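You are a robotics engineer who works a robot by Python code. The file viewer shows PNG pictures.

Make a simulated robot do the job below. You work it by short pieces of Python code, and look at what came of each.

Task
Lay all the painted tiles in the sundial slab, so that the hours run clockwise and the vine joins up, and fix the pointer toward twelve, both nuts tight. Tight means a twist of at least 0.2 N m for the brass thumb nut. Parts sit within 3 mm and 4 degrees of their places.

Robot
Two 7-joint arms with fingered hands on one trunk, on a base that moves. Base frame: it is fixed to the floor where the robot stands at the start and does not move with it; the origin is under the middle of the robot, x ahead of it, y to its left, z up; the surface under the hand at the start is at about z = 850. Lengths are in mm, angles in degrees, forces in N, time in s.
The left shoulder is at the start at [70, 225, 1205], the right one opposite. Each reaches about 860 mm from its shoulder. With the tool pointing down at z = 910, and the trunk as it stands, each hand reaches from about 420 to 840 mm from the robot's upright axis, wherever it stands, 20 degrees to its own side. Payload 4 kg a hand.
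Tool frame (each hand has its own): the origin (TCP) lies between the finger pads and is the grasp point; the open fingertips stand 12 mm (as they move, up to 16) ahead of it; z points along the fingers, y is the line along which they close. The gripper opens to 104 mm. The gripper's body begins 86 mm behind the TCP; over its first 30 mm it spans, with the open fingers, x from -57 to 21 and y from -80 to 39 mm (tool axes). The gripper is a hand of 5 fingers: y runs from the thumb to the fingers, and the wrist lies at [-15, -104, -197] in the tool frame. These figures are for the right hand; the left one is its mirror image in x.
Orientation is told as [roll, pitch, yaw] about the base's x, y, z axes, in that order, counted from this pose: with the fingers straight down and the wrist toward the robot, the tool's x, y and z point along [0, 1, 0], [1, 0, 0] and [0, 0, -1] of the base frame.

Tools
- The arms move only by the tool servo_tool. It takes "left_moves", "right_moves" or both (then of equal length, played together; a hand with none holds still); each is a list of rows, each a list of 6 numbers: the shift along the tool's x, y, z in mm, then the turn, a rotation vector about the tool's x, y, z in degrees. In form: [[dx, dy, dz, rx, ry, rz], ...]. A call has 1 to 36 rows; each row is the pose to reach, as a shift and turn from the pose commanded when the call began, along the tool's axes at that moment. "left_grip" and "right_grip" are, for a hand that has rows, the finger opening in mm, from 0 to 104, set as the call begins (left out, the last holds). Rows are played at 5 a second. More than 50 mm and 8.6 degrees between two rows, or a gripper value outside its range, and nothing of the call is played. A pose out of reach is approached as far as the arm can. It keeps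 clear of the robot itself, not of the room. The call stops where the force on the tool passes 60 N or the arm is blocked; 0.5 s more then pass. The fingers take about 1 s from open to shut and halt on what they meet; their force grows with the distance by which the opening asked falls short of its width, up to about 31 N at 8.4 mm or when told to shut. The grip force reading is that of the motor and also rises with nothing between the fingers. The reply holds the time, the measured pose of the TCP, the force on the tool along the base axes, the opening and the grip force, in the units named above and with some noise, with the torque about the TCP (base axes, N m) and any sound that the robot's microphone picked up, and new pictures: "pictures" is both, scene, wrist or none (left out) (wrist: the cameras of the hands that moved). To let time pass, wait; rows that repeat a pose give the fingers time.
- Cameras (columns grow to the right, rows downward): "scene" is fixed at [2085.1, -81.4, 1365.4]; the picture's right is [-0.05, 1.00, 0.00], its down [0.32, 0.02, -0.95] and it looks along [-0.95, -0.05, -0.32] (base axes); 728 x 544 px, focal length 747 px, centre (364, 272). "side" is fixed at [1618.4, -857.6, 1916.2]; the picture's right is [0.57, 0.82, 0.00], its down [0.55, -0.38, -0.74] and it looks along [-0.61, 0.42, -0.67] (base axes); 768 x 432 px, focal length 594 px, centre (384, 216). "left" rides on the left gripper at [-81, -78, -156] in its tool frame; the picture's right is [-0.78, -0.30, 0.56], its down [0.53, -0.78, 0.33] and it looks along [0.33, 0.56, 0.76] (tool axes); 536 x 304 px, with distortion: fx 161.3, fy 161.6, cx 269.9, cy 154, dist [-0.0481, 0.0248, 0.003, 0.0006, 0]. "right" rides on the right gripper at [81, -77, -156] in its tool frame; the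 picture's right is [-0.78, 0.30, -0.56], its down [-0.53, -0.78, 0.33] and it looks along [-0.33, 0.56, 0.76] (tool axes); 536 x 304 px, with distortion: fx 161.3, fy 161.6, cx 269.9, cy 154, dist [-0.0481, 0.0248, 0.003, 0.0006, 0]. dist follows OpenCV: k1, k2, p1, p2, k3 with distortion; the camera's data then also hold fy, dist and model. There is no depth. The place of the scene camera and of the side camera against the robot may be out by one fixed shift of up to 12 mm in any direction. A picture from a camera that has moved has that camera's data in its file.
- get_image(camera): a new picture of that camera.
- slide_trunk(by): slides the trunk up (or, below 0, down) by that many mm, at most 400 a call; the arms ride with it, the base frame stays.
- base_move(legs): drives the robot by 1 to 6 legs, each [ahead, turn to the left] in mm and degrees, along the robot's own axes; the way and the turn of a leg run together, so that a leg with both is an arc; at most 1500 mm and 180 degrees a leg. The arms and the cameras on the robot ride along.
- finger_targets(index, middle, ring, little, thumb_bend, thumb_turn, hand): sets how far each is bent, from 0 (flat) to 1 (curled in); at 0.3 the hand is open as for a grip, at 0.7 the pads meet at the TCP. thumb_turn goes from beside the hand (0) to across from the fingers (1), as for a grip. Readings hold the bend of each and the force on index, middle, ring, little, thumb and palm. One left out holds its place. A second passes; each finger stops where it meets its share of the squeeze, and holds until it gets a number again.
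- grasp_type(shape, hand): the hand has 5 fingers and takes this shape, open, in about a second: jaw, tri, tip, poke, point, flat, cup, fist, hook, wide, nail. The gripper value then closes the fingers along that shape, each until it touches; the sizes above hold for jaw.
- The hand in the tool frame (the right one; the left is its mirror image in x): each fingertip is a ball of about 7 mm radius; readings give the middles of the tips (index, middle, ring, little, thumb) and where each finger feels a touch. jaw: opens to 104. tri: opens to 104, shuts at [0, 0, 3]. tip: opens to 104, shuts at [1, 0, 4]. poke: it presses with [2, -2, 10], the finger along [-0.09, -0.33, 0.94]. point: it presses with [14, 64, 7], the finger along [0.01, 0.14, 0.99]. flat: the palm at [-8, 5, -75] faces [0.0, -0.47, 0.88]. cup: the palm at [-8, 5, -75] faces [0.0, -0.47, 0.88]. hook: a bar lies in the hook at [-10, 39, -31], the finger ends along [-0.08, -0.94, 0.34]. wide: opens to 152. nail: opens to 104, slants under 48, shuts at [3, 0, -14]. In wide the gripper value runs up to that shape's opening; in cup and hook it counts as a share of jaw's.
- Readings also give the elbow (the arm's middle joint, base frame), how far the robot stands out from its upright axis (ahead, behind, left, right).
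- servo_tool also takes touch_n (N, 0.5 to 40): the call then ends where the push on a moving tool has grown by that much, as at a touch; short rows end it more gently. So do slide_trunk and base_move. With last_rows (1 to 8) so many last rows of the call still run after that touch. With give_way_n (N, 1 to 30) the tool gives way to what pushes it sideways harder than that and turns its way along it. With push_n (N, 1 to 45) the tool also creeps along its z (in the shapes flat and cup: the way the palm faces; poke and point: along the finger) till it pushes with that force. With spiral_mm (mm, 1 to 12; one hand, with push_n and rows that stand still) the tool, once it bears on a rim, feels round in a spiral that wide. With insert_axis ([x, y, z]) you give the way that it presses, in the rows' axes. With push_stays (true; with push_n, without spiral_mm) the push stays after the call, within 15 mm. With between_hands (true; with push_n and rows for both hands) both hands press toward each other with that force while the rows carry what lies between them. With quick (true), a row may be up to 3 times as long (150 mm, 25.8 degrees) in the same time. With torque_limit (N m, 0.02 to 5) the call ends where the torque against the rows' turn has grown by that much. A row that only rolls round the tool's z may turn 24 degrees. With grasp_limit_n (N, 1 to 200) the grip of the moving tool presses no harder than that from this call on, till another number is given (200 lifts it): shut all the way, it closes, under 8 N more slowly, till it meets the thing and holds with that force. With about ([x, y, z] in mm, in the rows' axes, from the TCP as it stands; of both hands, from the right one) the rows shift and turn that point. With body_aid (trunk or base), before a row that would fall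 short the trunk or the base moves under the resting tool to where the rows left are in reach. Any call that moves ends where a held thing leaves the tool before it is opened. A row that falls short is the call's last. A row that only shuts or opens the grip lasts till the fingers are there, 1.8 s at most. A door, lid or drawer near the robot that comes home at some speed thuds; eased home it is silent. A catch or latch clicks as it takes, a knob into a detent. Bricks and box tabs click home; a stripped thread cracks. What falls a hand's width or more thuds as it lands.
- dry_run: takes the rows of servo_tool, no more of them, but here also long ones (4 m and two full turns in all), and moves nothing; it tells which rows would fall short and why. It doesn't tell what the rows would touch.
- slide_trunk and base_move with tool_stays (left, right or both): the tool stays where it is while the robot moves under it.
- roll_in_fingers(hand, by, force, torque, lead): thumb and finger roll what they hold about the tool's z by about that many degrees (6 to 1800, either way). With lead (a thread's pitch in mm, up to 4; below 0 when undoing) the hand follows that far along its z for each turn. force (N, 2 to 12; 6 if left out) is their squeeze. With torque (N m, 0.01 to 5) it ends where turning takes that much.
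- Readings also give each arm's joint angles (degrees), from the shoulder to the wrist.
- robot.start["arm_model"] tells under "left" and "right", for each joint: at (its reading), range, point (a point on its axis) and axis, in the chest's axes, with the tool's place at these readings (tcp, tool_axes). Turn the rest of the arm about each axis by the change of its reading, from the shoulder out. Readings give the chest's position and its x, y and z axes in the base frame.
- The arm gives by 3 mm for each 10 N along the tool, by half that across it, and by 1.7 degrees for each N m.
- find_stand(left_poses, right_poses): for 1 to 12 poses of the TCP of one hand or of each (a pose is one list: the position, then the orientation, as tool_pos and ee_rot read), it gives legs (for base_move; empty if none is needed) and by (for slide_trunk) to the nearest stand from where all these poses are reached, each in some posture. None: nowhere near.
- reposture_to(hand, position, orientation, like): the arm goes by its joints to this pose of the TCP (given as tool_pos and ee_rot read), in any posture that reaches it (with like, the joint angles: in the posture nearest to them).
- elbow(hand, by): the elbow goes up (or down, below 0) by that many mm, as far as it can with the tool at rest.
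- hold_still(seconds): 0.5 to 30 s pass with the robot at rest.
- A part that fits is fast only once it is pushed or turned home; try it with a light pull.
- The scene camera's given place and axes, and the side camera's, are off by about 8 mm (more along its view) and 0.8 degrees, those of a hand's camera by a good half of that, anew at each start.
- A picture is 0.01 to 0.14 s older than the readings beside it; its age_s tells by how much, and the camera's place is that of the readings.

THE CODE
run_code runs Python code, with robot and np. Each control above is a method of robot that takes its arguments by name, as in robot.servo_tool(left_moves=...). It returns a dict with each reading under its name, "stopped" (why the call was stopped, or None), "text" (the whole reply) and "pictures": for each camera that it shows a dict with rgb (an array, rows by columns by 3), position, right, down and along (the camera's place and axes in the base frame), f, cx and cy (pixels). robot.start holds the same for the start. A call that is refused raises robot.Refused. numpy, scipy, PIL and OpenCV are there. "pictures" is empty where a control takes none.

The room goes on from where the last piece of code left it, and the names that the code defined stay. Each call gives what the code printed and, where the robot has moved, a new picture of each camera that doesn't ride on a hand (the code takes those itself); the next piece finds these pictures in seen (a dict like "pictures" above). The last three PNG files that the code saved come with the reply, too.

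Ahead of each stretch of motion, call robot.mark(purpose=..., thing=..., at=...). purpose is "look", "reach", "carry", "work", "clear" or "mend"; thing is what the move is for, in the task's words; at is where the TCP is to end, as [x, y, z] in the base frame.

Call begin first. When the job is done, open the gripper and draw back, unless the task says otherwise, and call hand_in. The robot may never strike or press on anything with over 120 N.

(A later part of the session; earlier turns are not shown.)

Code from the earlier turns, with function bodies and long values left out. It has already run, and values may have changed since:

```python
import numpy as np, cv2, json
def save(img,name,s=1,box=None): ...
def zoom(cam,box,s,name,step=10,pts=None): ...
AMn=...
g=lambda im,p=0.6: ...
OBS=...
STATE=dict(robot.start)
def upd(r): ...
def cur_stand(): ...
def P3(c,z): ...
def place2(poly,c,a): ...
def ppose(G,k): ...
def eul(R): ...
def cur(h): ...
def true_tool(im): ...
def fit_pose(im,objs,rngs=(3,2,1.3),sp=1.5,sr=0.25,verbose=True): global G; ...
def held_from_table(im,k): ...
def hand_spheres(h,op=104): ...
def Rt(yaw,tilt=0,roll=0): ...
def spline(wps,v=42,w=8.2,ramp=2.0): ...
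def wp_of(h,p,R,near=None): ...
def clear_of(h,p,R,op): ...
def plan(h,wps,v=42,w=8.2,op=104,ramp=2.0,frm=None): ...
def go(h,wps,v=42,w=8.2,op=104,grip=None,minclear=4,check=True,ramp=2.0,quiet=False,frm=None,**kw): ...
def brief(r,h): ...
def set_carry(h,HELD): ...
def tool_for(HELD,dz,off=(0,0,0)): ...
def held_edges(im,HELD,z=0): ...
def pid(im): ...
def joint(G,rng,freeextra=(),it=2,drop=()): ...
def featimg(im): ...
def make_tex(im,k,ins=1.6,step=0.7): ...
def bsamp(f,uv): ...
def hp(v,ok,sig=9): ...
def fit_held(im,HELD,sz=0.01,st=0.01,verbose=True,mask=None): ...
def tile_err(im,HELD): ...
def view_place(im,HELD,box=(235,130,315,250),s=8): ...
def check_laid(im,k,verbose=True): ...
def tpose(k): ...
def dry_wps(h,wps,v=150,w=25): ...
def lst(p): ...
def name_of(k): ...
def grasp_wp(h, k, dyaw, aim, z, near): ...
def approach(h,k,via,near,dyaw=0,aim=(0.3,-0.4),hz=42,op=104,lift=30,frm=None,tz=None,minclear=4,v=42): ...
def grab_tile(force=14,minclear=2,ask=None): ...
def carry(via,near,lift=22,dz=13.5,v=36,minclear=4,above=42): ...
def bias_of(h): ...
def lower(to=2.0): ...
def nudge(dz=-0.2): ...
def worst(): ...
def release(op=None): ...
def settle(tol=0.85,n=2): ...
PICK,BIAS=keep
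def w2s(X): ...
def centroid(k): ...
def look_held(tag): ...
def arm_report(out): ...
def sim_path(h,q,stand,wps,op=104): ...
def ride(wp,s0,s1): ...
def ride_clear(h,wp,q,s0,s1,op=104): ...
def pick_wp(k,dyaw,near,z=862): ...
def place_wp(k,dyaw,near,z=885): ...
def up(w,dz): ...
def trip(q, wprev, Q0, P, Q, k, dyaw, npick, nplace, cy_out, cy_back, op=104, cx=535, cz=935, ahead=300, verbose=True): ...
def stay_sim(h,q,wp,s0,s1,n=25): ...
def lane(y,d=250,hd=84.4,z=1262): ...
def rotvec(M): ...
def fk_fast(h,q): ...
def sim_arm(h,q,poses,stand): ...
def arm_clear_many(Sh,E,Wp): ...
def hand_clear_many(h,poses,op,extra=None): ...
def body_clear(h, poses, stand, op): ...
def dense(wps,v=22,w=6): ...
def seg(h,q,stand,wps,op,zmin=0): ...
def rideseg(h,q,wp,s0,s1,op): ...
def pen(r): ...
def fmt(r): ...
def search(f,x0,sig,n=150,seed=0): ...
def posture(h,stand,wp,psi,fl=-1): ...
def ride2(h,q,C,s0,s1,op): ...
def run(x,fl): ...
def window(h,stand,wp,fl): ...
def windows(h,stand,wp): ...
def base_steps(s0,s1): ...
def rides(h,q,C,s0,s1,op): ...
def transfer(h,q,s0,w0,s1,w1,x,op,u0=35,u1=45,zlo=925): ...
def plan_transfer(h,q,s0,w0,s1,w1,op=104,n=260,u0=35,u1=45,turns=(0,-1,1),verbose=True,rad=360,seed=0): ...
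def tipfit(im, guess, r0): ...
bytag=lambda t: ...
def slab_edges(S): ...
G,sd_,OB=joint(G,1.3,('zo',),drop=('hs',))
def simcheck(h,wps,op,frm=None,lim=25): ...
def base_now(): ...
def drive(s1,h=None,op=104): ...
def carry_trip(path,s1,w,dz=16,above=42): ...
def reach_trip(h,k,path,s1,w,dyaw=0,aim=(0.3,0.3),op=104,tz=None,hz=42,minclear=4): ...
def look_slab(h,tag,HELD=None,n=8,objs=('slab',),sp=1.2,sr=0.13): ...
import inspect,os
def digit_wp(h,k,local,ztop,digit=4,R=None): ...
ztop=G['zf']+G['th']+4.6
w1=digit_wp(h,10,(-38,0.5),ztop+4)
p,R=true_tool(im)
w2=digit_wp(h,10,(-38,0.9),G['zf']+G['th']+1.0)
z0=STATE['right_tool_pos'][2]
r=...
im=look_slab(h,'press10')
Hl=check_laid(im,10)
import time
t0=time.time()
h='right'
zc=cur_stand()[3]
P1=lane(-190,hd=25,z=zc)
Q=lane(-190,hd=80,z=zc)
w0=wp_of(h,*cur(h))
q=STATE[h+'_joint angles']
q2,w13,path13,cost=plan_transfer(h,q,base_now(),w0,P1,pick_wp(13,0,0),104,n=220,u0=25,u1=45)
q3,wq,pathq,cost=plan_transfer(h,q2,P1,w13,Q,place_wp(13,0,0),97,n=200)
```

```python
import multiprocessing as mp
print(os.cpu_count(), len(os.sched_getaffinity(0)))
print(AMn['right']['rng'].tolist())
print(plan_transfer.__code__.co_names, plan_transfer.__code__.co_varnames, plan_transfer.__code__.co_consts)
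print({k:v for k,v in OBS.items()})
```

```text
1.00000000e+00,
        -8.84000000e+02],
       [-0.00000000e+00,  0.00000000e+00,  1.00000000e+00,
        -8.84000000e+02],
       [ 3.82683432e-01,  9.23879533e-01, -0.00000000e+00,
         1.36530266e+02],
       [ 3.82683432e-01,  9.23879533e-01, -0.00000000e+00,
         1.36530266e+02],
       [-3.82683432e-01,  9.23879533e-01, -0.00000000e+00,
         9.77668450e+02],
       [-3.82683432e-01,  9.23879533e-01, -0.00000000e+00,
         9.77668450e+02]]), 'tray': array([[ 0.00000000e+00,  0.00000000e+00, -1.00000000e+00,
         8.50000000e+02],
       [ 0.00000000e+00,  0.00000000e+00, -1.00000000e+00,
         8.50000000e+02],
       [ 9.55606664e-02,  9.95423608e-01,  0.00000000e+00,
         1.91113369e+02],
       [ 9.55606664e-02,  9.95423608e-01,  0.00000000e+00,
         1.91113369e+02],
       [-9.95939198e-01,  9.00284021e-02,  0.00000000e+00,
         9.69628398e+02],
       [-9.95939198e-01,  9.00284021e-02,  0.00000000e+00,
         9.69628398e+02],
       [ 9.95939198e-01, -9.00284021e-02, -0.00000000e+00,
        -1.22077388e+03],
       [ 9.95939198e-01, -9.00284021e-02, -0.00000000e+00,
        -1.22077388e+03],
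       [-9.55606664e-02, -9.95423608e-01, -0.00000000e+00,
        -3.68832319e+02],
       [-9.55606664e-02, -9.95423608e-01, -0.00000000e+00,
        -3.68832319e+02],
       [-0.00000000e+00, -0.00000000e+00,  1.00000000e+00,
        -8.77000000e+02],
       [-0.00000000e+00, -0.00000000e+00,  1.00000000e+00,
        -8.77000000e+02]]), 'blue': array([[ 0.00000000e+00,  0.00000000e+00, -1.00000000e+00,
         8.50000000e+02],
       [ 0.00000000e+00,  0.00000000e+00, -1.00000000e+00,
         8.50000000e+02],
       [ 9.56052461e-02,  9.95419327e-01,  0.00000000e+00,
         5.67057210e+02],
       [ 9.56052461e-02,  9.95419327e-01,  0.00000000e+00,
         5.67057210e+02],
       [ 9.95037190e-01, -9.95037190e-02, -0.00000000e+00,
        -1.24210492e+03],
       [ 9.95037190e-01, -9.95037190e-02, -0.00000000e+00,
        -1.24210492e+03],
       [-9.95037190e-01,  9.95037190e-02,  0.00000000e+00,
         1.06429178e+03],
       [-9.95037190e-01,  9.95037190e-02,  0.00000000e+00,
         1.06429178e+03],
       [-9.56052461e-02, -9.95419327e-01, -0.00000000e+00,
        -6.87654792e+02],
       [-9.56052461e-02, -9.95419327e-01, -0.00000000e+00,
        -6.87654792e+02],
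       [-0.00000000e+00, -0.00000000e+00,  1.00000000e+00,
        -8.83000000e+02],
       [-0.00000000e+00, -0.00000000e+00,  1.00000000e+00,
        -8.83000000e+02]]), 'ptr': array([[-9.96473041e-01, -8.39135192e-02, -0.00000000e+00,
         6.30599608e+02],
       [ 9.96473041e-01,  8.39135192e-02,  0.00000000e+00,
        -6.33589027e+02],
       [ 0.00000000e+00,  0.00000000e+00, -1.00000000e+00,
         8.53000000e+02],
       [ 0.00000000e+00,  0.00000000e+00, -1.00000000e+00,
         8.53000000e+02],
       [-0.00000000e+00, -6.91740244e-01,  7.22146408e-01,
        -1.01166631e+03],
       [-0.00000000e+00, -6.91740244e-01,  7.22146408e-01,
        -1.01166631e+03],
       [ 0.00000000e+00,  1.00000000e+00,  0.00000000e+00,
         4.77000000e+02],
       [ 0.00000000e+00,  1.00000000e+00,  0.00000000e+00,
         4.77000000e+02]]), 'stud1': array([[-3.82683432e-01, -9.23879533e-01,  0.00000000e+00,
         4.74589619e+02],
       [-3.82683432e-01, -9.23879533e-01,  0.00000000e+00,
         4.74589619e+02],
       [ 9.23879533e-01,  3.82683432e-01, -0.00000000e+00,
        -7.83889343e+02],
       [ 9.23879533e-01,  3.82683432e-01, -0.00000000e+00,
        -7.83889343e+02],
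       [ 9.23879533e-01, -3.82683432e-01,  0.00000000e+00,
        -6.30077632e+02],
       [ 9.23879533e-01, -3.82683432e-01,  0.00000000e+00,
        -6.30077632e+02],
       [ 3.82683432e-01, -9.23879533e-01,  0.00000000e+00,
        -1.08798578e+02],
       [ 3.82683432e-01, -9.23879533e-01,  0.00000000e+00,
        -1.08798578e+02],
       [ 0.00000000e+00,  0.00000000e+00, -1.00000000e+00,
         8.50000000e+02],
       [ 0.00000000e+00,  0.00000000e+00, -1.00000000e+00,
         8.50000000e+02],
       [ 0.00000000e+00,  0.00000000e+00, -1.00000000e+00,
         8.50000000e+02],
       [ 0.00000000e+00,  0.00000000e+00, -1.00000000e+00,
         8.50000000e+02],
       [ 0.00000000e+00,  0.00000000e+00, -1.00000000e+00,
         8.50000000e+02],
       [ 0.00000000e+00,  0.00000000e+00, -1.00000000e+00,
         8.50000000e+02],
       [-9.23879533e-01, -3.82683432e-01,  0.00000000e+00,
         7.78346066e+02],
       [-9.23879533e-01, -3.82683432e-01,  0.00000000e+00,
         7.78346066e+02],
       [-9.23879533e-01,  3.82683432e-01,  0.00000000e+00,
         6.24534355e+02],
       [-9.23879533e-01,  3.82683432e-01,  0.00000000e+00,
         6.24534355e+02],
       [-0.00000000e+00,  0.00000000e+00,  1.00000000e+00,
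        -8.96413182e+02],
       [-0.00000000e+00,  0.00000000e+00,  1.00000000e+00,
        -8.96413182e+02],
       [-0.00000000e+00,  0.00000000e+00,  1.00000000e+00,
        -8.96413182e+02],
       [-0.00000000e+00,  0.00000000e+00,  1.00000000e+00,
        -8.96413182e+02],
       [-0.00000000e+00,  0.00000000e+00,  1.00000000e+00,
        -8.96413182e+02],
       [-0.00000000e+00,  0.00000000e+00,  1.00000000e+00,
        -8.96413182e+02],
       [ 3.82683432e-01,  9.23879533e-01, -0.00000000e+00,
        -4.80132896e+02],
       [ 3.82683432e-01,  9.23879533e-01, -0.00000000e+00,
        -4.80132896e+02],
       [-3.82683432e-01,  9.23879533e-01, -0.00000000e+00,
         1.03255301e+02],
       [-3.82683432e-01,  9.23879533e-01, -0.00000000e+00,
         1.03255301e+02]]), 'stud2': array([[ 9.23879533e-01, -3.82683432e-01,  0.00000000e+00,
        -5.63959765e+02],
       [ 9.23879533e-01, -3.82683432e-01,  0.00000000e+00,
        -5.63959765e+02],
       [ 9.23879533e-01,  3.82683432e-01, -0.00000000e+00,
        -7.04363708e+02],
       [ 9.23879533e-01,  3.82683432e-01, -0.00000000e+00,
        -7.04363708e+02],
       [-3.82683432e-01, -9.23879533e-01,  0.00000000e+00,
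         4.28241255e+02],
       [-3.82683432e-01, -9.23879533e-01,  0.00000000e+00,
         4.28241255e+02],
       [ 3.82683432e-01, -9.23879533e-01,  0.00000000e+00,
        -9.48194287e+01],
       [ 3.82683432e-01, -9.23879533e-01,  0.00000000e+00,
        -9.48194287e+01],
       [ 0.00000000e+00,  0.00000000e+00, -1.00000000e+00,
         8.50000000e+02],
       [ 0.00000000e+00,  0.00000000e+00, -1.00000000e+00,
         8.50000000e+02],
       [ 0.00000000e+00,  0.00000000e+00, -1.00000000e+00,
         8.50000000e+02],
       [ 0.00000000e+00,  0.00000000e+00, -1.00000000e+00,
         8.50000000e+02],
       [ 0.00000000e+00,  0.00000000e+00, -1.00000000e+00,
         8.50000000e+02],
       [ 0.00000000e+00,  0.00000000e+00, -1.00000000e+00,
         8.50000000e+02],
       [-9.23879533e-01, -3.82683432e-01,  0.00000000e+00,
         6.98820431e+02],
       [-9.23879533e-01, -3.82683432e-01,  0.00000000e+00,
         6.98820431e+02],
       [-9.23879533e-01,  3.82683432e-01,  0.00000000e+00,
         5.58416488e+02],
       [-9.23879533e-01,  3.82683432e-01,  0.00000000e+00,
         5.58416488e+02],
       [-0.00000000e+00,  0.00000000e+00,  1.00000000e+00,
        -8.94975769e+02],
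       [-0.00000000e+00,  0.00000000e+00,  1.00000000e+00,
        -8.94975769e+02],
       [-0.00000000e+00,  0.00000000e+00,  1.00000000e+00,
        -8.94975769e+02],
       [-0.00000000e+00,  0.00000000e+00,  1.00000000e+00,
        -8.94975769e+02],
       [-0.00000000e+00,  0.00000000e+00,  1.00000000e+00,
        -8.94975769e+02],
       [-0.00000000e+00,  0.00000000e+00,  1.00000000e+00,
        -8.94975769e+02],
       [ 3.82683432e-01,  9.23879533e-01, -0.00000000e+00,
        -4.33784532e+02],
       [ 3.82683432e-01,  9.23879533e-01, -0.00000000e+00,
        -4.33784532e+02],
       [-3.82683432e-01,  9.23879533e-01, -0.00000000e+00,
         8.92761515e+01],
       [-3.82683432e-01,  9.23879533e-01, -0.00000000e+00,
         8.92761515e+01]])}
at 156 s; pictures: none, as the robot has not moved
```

```python
print(os.cpu_count(), len(os.sched_getaffinity(0)))
print(AMn['right']['rng'].tolist())
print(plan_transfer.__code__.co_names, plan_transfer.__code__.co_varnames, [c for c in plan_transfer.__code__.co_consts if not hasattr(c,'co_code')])
print(list(OBS))
```

```text
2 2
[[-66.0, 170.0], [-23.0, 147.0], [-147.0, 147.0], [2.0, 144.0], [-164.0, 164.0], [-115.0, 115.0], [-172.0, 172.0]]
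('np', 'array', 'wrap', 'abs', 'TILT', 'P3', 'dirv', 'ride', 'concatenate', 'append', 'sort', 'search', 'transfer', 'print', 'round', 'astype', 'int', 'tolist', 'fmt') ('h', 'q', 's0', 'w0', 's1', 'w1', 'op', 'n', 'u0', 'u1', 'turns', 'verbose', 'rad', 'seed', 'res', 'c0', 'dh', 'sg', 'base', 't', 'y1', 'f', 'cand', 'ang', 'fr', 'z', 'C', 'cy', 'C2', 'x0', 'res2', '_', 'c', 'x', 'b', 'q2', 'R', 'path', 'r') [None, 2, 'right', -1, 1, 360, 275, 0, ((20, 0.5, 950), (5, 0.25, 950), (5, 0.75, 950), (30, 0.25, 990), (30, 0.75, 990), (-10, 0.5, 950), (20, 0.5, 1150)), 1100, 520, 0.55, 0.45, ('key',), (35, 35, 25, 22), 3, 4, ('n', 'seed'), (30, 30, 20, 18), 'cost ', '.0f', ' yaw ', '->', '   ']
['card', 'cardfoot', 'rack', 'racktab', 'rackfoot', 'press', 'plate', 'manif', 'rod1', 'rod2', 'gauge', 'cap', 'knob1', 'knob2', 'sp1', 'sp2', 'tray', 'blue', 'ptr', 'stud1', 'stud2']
at 156 s; pictures: none, as the robot has not moved
```

```python
import io,contextlib
def _job(a):
    buf=io.StringIO()
    with contextlib.redirect_stdout(buf):
        try: r=plan_transfer(*a[0],**a[1])
        except Exception as e: return None
    return r+(buf.getvalue(),)
def pmap(f,args):
    # two forked workers
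    import pickle
    outs=[]; procs=[]
    for w in range(2):
        rd,wr=os.pipe(); pid=os.fork()
        if pid==0:
            try:
                os.close(rd); res=[(i,f(a)) for i,a in enumerate(args) if i%2==w]
                with os.fdopen(wr,'wb') as fh: pickle.dump(res,fh)
            finally: os._exit(0)
        os.close(wr); procs.append((pid,rd))
    for pid,rd in procs:
        with os.fdopen(rd,'rb') as fh: outs+=pickle.load(fh)
        os.waitpid(pid,0)
    return [o for i,o in sorted(outs,key=lambda x:x[0])]
def plans(h,q,s0,w0,s1s,w1,op=104,n=260,seeds=(0,1),show=3,**kw):
    if not isinstance(s1s,list): s1s=[s1s]
    A=[((h,q,s0,w0,s1,w1,op),dict(n=n,seed=sd,**kw)) for s1 in s1s for sd in seeds]
    R=[dict(q=r[0],w=r[1],path=r[2],cost=r[3],txt=r[4],s=a[0][4]) for r,a in zip(pmap(_job,A),A) if r is not None]; R.sort(key=lambda r:r['cost'])
    for r in R[:show]: print(np.round(r['s']).astype(int).tolist(),r['txt'],end='')
    return R
t0=time.time()
RA=plans(h,q,base_now(),w0,[P1,lane(-190,hd=35,z=zc)],pick_wp(13,0,0),n=350,seeds=(1,2),u0=25,show=4); print(time.time()-t0)
```

```text
[155, -190, 35, 1351] cost 75 yaw -62->4 [733, 231, 1226, -30, 642, 217, 1162, 3, 754, -221, 1123, -29]
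    m1(J6) arm 57 card hand 43 stud1 body 284 err 1 dq 9 n 15 q [117, 65, -121, 115, 66, -101, 124]
    m90(J0) arm 185 card hand 31 card body 99 err 0 dq 0 n 5 q [117, 65, -121, 115, 66, -101, 124]
    m14(J3) arm 50 racktab hand 37 cap body 142 err 1 dq 5 n 11 q [75, 58, -142, 120, 2, -71, 140]
[155, -190, 25, 1351] cost 77 yaw -62->4 [571, 224, 1182, -17, 505, 286, 1172, 15, 674, -212, 1077, -33]
    m1(J6) arm 57 card hand 44 stud1 body 267 err 1 dq 10 n 16 q [112, 42, -115, 111, 73, -100, 130]
    m90(J0) arm 189 card hand 41 card body 99 err 0 dq 0 n 7 q [112, 42, -115, 111, 73, -100, 130]
    m14(J3) arm 50 racktab hand 38 cap body 137 err 1 dq 7 n 10 q [79, 45, -142, 116, 8, -68, 137]
[155, -190, 25, 1351] cost 77 yaw -62->4 [607, 189, 1169, -26, 457, 262, 1166, 25, 686, -192, 1128, -30]
    m1(J6) arm 57 card hand 44 stud1 body 219 err 1 dq 10 n 16 q [113, 40, -115, 120, 72, -99, 132]
    m90(J0) arm 190 card hand 34 card body 99 err 0 dq 0 n 7 q [113, 40, -115, 120, 72, -99, 132]
    m15(J3) arm 50 racktab hand 39 cap body 138 err 1 dq 7 n 9 q [79, 45, -142, 116, 8, -68, 137]
[155, -190, 35, 1351] cost 80 yaw -62->4 [586, 131, 1179, -28, 513, 171, 1159, -5, 651, -189, 1126, -47]
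    m1(J6) arm 57 card hand 44 stud1 body 192 err 1 dq 14 n 14 q [121, 47, -125, 128, 86, -104, 159]
    m90(J0) arm 193 card hand 29 card body 99 err 0 dq 0 n 5 q [121, 47, -125, 128, 86, -104, 159]
    m11(J3) arm 52 racktab hand 37 cap body 126 err 1 dq 9 n 9 q [77, 57, -145, 120, 3, -71, 142]
63.468085527420044
at 156 s; pictures: none, as the robot has not moved
```

```python
r_=RA[2]; PICK['op']=104
im=reach_trip('right',13,r_['path'],r_['s'],r_['w'])
```

```text
rows 17 clear (43.8, 'stud1', 0.01) t 160.2  | [ 455.3  264.2 1161.5] yaw 25.0 read [454.9, 265.0, 1162.4] F [0.0, 0.5, 1.1] gap 99.5 ff [0.0, 0.1, 0.0] q [ 112   39 -115  118   72  -98  132] elb [ 622   65 1445] 
legs [[0, -55.7]] -> [157.5, -189.4, 25.4]  edge dist 248
   sim m12(J3) arm 73 racktab hand 70 card body 134 err 1 dq 6 n 9 q [86, 48, -145, 123, 11, -70, 135]
rows 9 clear (30.8, 'card', 0.97) t 165.4  | [ 639.5 -259.4  904.1] yaw 3.7 read [637.2, -259.2, 904.3] F [-0.5, 0.1, 0.4] gap 99.5 ff [0.0, 0.1, 0.0] q [  72   57 -125  124   10  -72  122] elb [ 600 -528 1280] 
table 13 [(np.float64(641.95), np.float64(2.63), np.float64(0.29)), (np.float64(-261.16), np.float64(-2.35), np.float64(0.1)), (np.float64(3.54), np.float64(-0.09), np.float64(0.22))] n 30 rms 0.11
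at 165 s; pictures: scene, side, a.png
```

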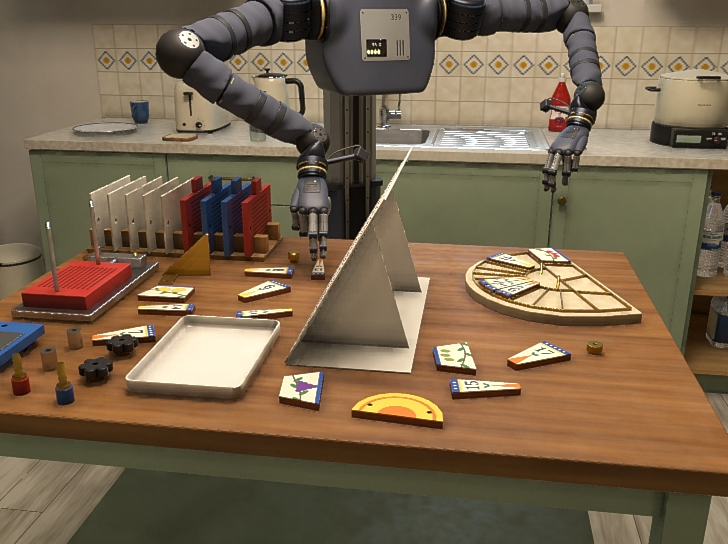

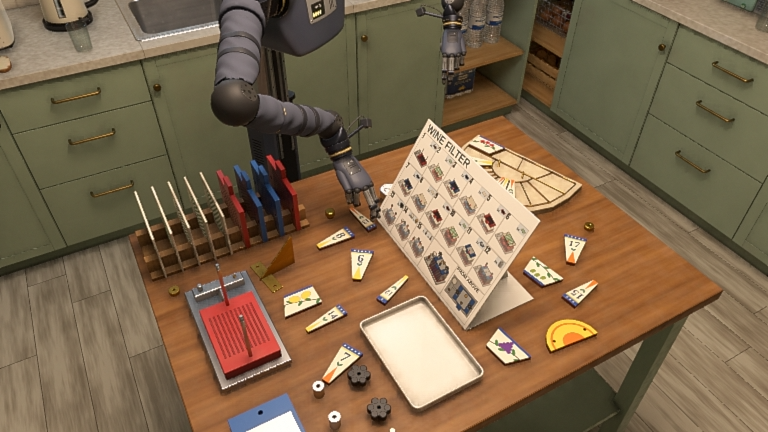

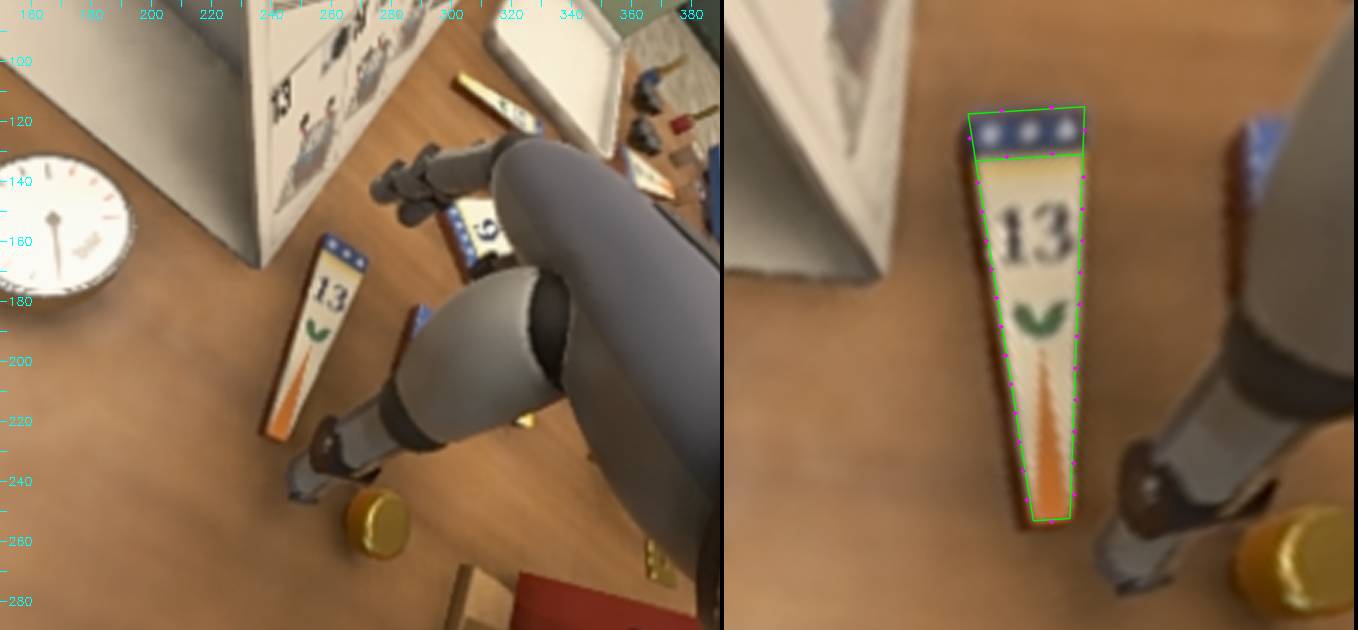

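```python
H=grab_tile()
save(view_place(PICK['imc'],H,(205,120,325,255),6),'b.png') if False else save(zoom(g(PICK['imc']['rgb'],0.8),(190,110,340,270),5,None),'b.png')
```

```text
rows 12 clear (8.9, 'cardfoot', 0.86) t 168.4 stopped in row 12 (right hand): the force on the tool changed by as much as was asked; the | [ 640.  -260.2  858.2] yaw 3.6 read [639.5, -259.0, 861.2] F [-1.5, -0.8, 0.2] gap 99.5 ff [0.1, 0.3, 0.1] q [  66   54 -124  116    5  -70  125] elb [ 598 -511 1255] 
t 169.5  | [ 640.8 -261.   859.5] yaw 3.7 read [640.9, -260.1, 861.3] F [-0.4, -0.2, 2.1] gap 95.3 ff [8.5, 5.4, 13.8] q [  66   54 -124  116    6  -70  124] elb [ 597 -515 1254] 
[[9.1, 50.3, 0.0], [-9.0, 50.3, 3.8], None, None, [-0.7, -47.9, -1.4]]
z by pose -2.01 held fit closed13 dx dy dz da dpitch droll [ 0.15  0.02 -0.    0.67  0.    0.  ] ncc 0.978 n 2356
held fit closed13 dx dy dz da dpitch droll [ 0.07 -0.07 -0.12  0.    0.    0.  ] ncc 0.978 n 2338
in tool [-0.32  1.39 -0.9 ]
at 169 s; pictures: scene, side, b.png
```

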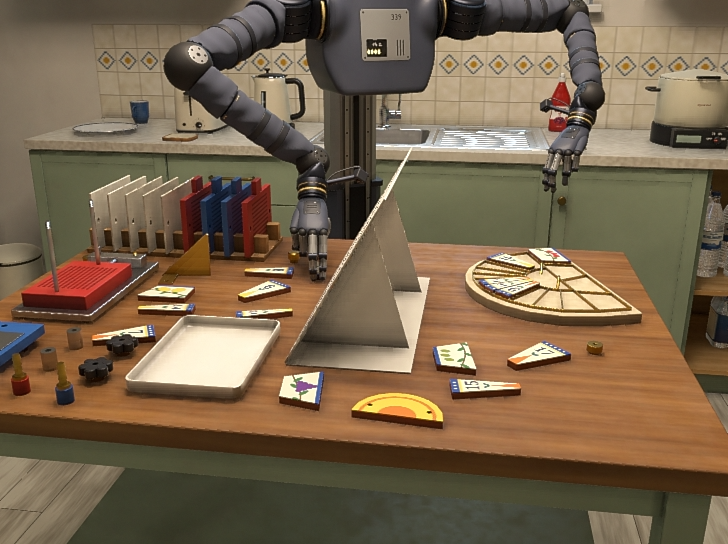

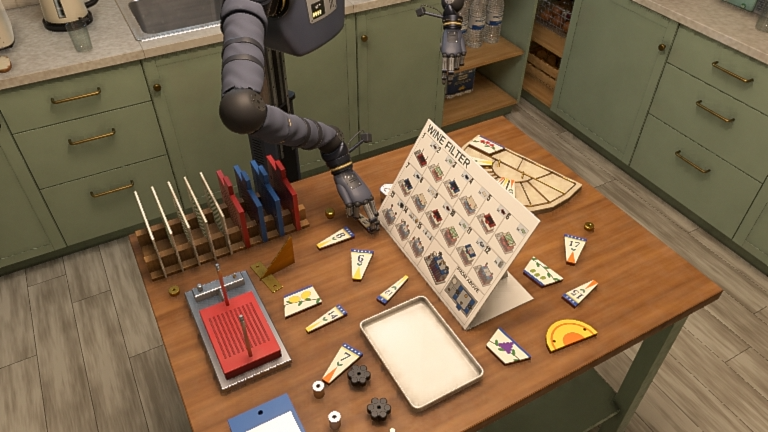

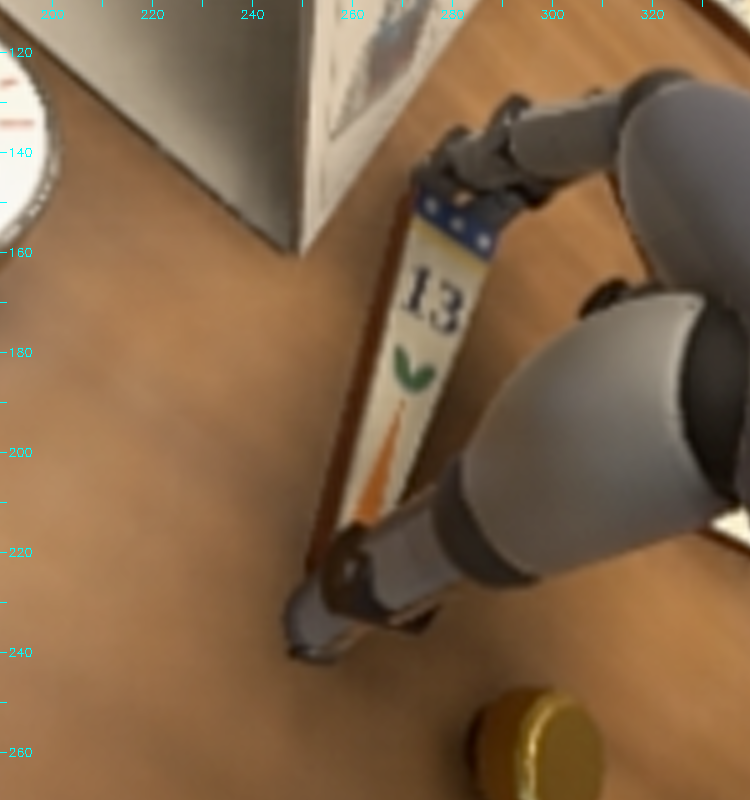

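```python
t0=time.time()
def now(h): return h,STATE[h+'_joint angles'],base_now(),wp_of(h,*cur(h))
RB0=plans(*now('right'),[Q,lane(-190,hd=68,z=zc)],place_wp(13,0,0),op=97,n=300,seeds=(0,),turns=(0,),show=2)
RB1=plans(*now('right'),[Q,lane(-190,hd=68,z=zc)],place_wp(13,0,0),op=97,n=300,seeds=(0,),turns=(1,),show=2)
print(time.time()-t0)
```

```text
[155, -190, 68, 1351] cost 154 yaw 4->-93 [666, -223, 1129, -59, 654, -192, 1177, -75, 611, 221, 1135, -30]
    m1(J6) arm 41 racktab hand 31 card body 136 err 1 dq 13 n 11 q [120, 29, -122, 110, 104, -104, 171]
    m90(J0) arm 197 card hand 46 card body 99 err 0 dq 0 n 5 q [120, 29, -122, 110, 104, -104, 171]
    m1(J7) arm 94 card hand 40 stud2 body 258 err 12 dq 11 n 13 q [83, 29, -146, 52, 125, -80, 171]
[155, -190, 80, 1351] cost 191 yaw 4->-93 [618, -273, 1140, -47, 646, -164, 1162, -73, 610, 235, 1075, -36]
    m1(J6) arm 41 racktab hand 31 card body 119 err 1 dq 12 n 12 q [118, 23, -123, 108, 104, -102, 171]
    m90(J0) arm 198 card hand 32 card body 99 err 0 dq 0 n 6 q [118, 23, -123, 108, 104, -102, 171]
    m1(J7) arm 106 card hand 40 stud2 body 249 err 23 dq 8 n 14 q [85, 48, -146, 62, 122, -77, 171]
[155, -190, 68, 1351] cost 61 yaw 4->267 [539, -224, 961, 66, 495, 17, 944, 117, 543, 146, 928, 235]
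    m14(J3) arm 41 racktab hand 26 card body 60 err 1 dq 6 n 16 q [99, 8, -142, 103, 25, -1, 64]
    m90(J0) arm 58 card hand 70 card body 99 err 0 dq 0 n 5 q [99, 8, -142, 103, 25, -1, 64]
    m11(J3) arm 97 card hand 160 card body 159 err 1 dq 13 n 15 q [84, 30, -145, 55, -58, 80, -6]
[155, -190, 80, 1351] cost 63 yaw 4->267 [535, -247, 931, 45, 457, -17, 931, 111, 438, 210, 926, 228]
    m15(J4) arm 41 racktab hand 28 card body 60 err 1 dq 5 n 14 q [93, 14, -139, 113, 13, -15, 73]
    m90(J0) arm 75 card hand 116 card body 99 err 0 dq 0 n 6 q [93, 14, -139, 113, 13, -15, 73]
    m11(J3) arm 107 card hand 308 stud2 body 118 err 1 dq 12 n 17 q [86, 50, -144, 68, -64, 75, -1]
35.43860149383545
at 169 s; pictures: none, as the robot has not moved
```

```python
t0=time.time()
for r_ in RB1:
    print('--- from',r_['s'])
    RC=plans('right',r_['q'],r_['s'],r_['w'],[P1,lane(-190,hd=45,z=zc)],pick_wp(12,0,0),n=200,seeds=(0,),show=2)
print(time.time()-t0)
```

```text
--- from (np.float64(155.4493714080677), np.float64(-190.0), 68, 1351.0)
[155, -190, 25, 1351] cost 51 yaw 267->286 [598, 31, 982, 294, 462, -14, 974, 272, 699, -270, 997, 269]
    m11(J3) arm 91 card hand 28 stud2 body 133 err 1 dq 8 n 10 q [99, 32, -139, 119, -71, 70, 47]
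    m90(J0) arm 61 card hand 31 card body 99 err 0 dq 0 n 5 q [99, 32, -139, 119, -71, 70, 47]
    m14(J3) arm 44 card hand 36 tray body 141 err 1 dq 6 n 14 q [75, 21, -140, 37, -89, 66, -52]
[155, -190, 45, 1351] cost 56 yaw 267->286 [589, 58, 951, 303, 523, 29, 966, 322, 665, -315, 955, 324]
    m11(J3) arm 99 card hand 27 stud2 body 159 err 1 dq 8 n 7 q [102, 25, -146, 121, -94, 77, 17]
    m90(J0) arm 77 card hand 31 card body 99 err 0 dq 0 n 3 q [102, 25, -146, 121, -94, 77, 17]
    m11(J3) arm 44 card hand 30 card body 108 err 1 dq 8 n 14 q [77, 56, -134, 63, -103, 64, -38]
--- from (np.float64(155.4493714080677), np.float64(-190.0), 80, 1351.0)
[155, -190, 25, 1351] cost 51 yaw 267->286 [555, 32, 953, 290, 451, 68, 1010, 323, 729, -291, 990, 290]
    m11(J3) arm 92 card hand 27 stud2 body 127 err 1 dq 7 n 10 q [102, 31, -136, 128, -87, 85, 27]
    m90(J0) arm 91 card hand 39 card body 99 err 0 dq 0 n 6 q [102, 31, -136, 128, -87, 85, 27]
    m14(J3) arm 44 card hand 36 tray body 141 err 1 dq 8 n 12 q [74, 22, -137, 37, -92, 67, -52]
[155, -190, 45, 1351] cost 58 yaw 267->286 [575, 56, 954, 274, 454, 18, 973, 294, 635, -290, 946, 291]
    m11(J3) arm 107 card hand 28 stud2 body 128 err 1 dq 6 n 9 q [99, 38, -142, 126, -81, 74, 44]
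    m90(J0) arm 75 card hand 29 card body 99 err 0 dq 0 n 4 q [99, 38, -142, 126, -81, 74, 44]
    m11(J3) arm 44 card hand 30 tray body 132 err 1 dq 7 n 14 q [80, 54, -140, 63, -100, 62, -37]
17.913144826889038
at 169 s; pictures: none, as the robot has not moved
```

```python
r_=RB1[1]; e=carry_trip(r_['path'],r_['s'],r_['w'])
```

```text
rows 17 clear (12.0, 'cardfoot', 0.0) t 173.4  | [457.8 -14.6 931.5] yaw 110.8 read [457.1, -14.9, 932.6] F [0.4, 0.6, -0.6] gap 93.8 ff [8.9, 5.1, 13.7] q [  88   19 -132  113   32  -19   48] elb [ 643 -308 1326] 
legs [[0, 54.6]] -> [161.9, -187.4, 80.3]  edge dist 244
   sim m11(J3) arm 111 card hand 306 stud2 body 117 err 1 dq 37 n 17 q [89, 52, -145, 71, -64, 76, 1]
rows 19 clear (17.0, 'stud2', 0.9) t 181.1  | [711.9  98.3 896.5] yaw 266.4 read [710.5, 97.6, 897.5] F [0.2, -0.3, 0.4] gap 92.4 ff [9.0, 4.4, 13.3] q [  78   58 -123   71  -78   85    4] elb [ 689  -20 1302] 
pose fit hoverP13 n 101 rms 0.14 tool [710.4  98.8 896.7] [ 7.000e-02 -1.250e+00 -9.367e+01] shift [-1.5  0.5  0.2] sd [0.25 0.29 0.17 0.08 0.07 0.06]
held fit hoverP13 dx dy dz da dpitch droll [ 0.    0.02  0.04 -0.06  0.18  1.03] ncc 0.972 n 2229
   err (array([ 0.54, -3.04, 17.45]), array([-0.09, -0.2 ,  0.09]))
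at 181 s; pictures: scene, side, b.png
```

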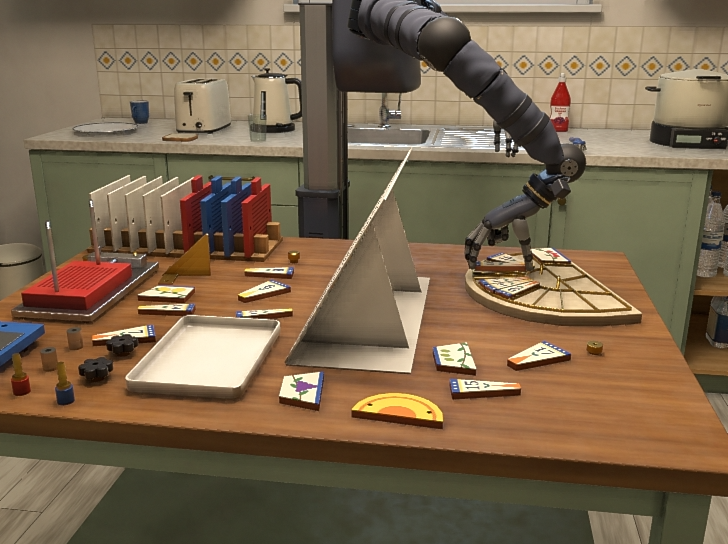

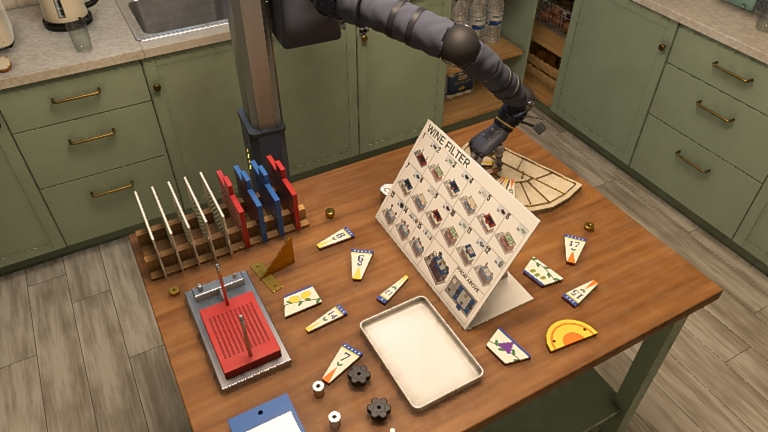

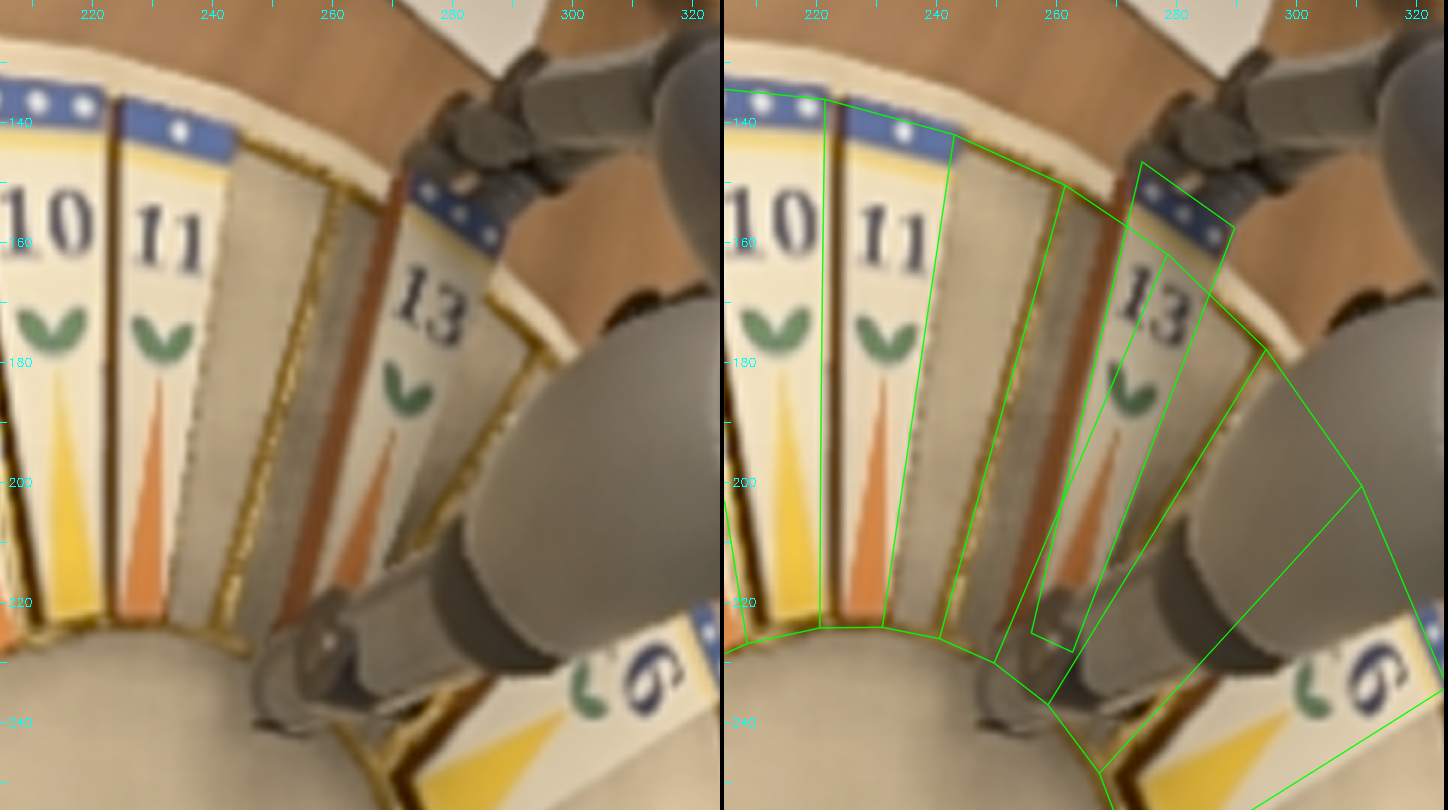

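```python
BIAS['right']=(0.15,-0.25,0)
lower(); ok=settle(); print(ok, PICK['e'], STATE['right_touch'])
```

```text
rows 8 clear (30.6, 'stud2', 0.0) t 183.3 stopped in row 8 (right hand): the force on the tool changed by as much as was asked; the  | [714.4  98.6 885.3] yaw 266.4 read [713.8, 99.0, 886.0] F [1.0, -0.2, 0.1] gap 93.8 ff [9.0, 4.7, 12.6] q [  76   56 -123   68  -77   84    3] elb [ 688  -18 1293] 
pose fit touchP13 n 95 rms 0.15 tool [713.   99.8 884.5] [ 6.000e-02 -1.270e+00 -9.366e+01] shift [-1.4  1.2 -0.8] sd [0.21 0.28 0.16 0.08 0.06 0.06]
   err (array([-0.5 , -0.34,  5.19]), array([ 0.24, -0.23,  0.08]))
   worst edge 0.66
True (array([-0.5 , -0.34,  5.19]), array([ 0.24, -0.23,  0.08])) [[9.4, 48.2, 1.7], [-9.1, 48.9, 4.9], None, None, [-0.2, -48.9, -1.6]]
at 183 s; pictures: scene, side, b.png
```

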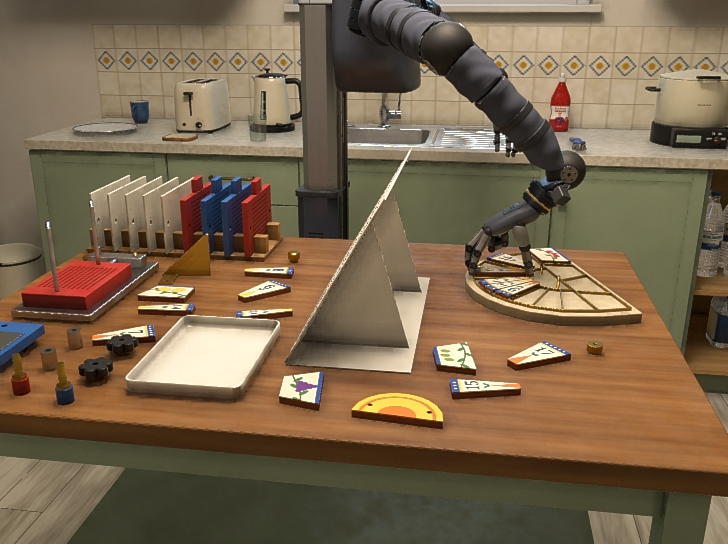

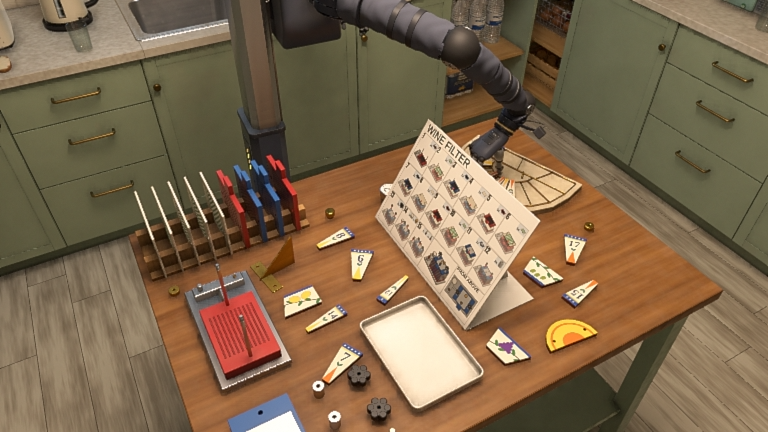

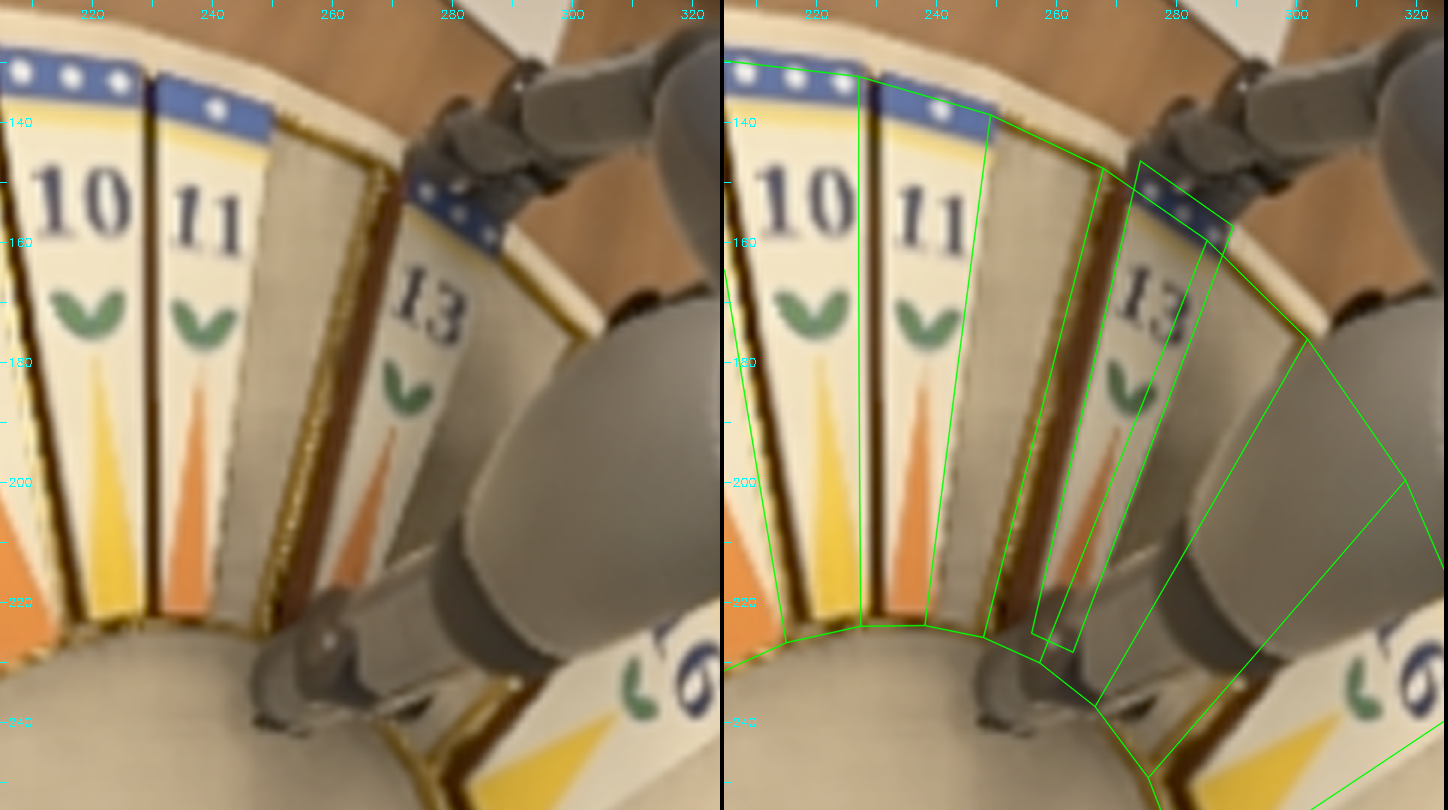

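```python
nudge(dz=-0.6); print(worst())
if worst()<0.7: im=release()
```

```text
rows 1 clear (30.6, 'stud2', 0.0) t 183.7  | [715.8  98.3 884.7] yaw 266.4 read [713.9, 99.1, 886.3] F [0.6, -0.3, 1.9] gap 94.1 ff [8.9, 5.0, 12.9] q [  76   57 -123   68  -77   84    2] elb [ 687  -16 1293] 
pose fit nudgeP13 n 96 rms 0.17 tool [713.   99.9 884.7] [ -0.42  -0.93 -93.66] shift [-2.8  1.6  0. ] sd [0.21 0.28 0.16 0.08 0.06 0.06]
   err (array([-0.66, -0.21,  5.42]), array([ 0.32,  0.12, -0.39]))
0.8292074056382219
at 184 s; pictures: scene, side, b.png
```

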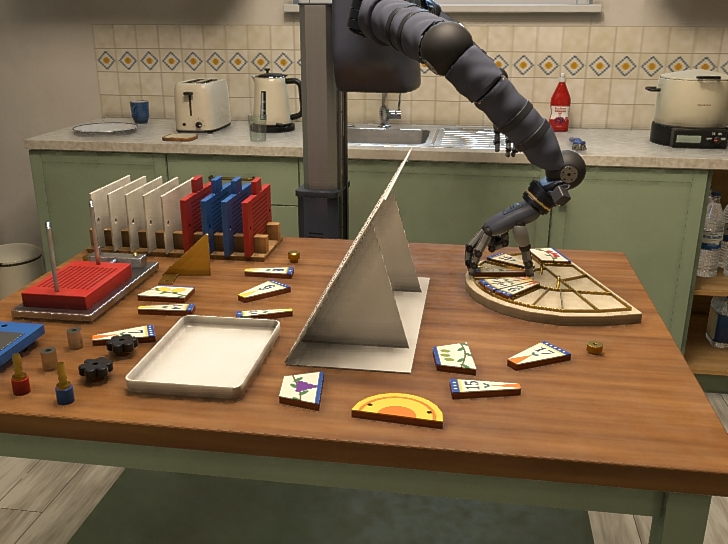

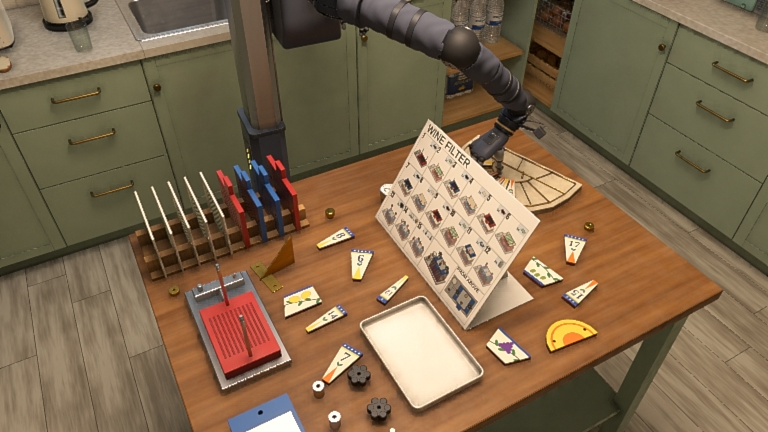

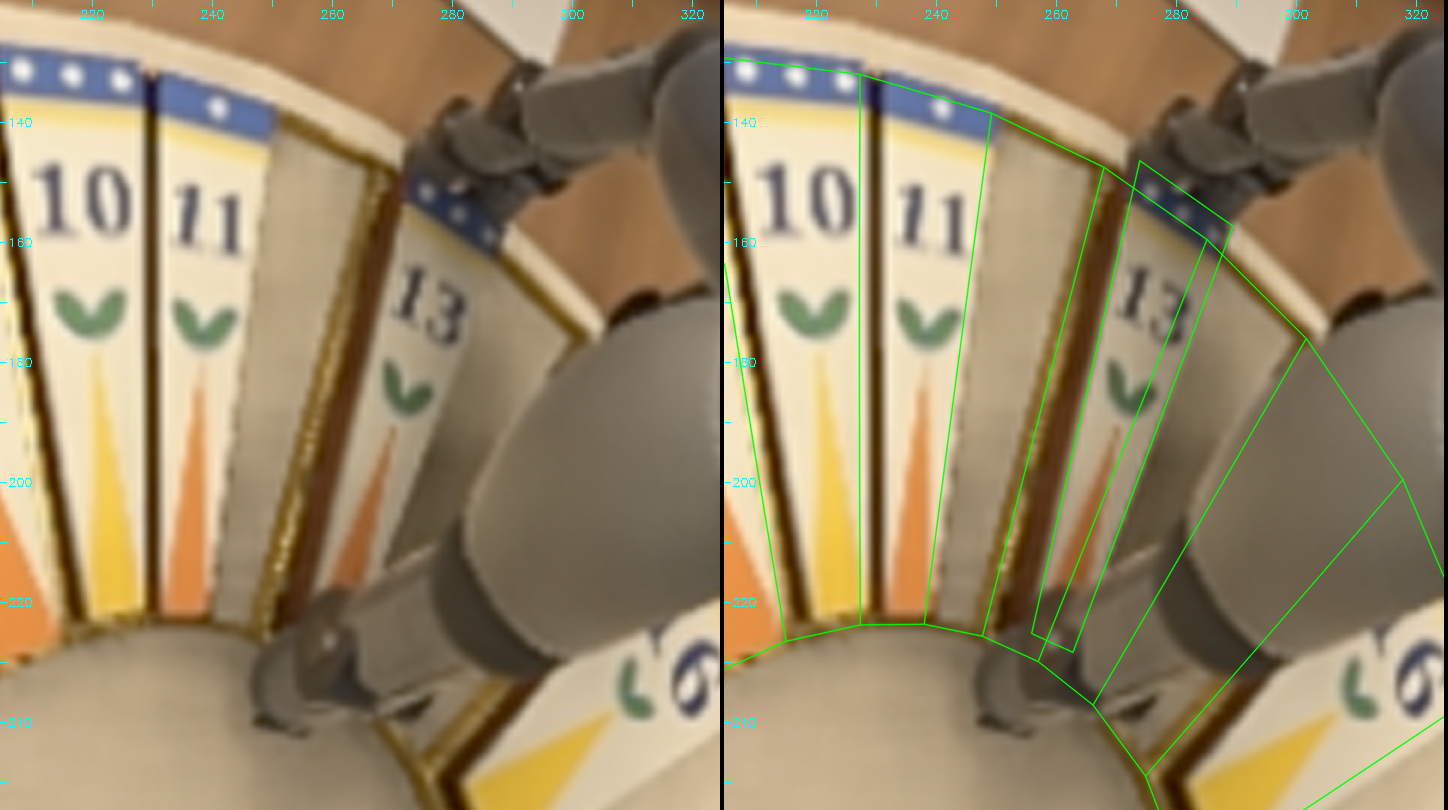

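```python
def hop(dx,dy,da=0,upz=1.3,down=0.0):
    # dx, dy in the tile's axes
    h=PICK['h']; d=PICK['H'][2]@np.array([dx,dy,0.]); rows=[[d[0]*.6,d[1]*.6,-upz,0,0,-da*.6],[d[0],d[1],-upz,0,0,-da],[d[0],d[1],down,0,0,-da]]
    r=upd(robot.servo_tool(**{h+'_moves':[[float(v) for v in x] for x in rows]})); brief(r,h); return look_held(f"hopP{PICK['k']}")
hop(0.3,0.0); print(worst(),STATE['right_touch'])
```

```text
t 184.6  | [716.   97.9 884.4] yaw 266.4 read [714.0, 98.8, 886.1] F [0.8, 0.0, 1.3] gap 93.4 ff [8.9, 5.9, 13.2] q [  76   57 -123   68  -77   84    2] elb [ 686  -20 1296] 
pose fit hopP13 n 97 rms 0.15 tool [713.2  99.5 884.5] [ -0.49  -0.93 -93.63] shift [-2.8  1.6  0.1] sd [0.21 0.28 0.16 0.08 0.06 0.06]
   err (array([-0.54,  0.4 ,  5.23]), array([-0.31,  0.12, -0.46]))
0.9750743941498656 [[7.7, 48.7, 1.0], [-9.0, 49.0, 5.5], None, None, [1.0, -49.7, -2.3]]
at 185 s; pictures: scene, side, b.png
```

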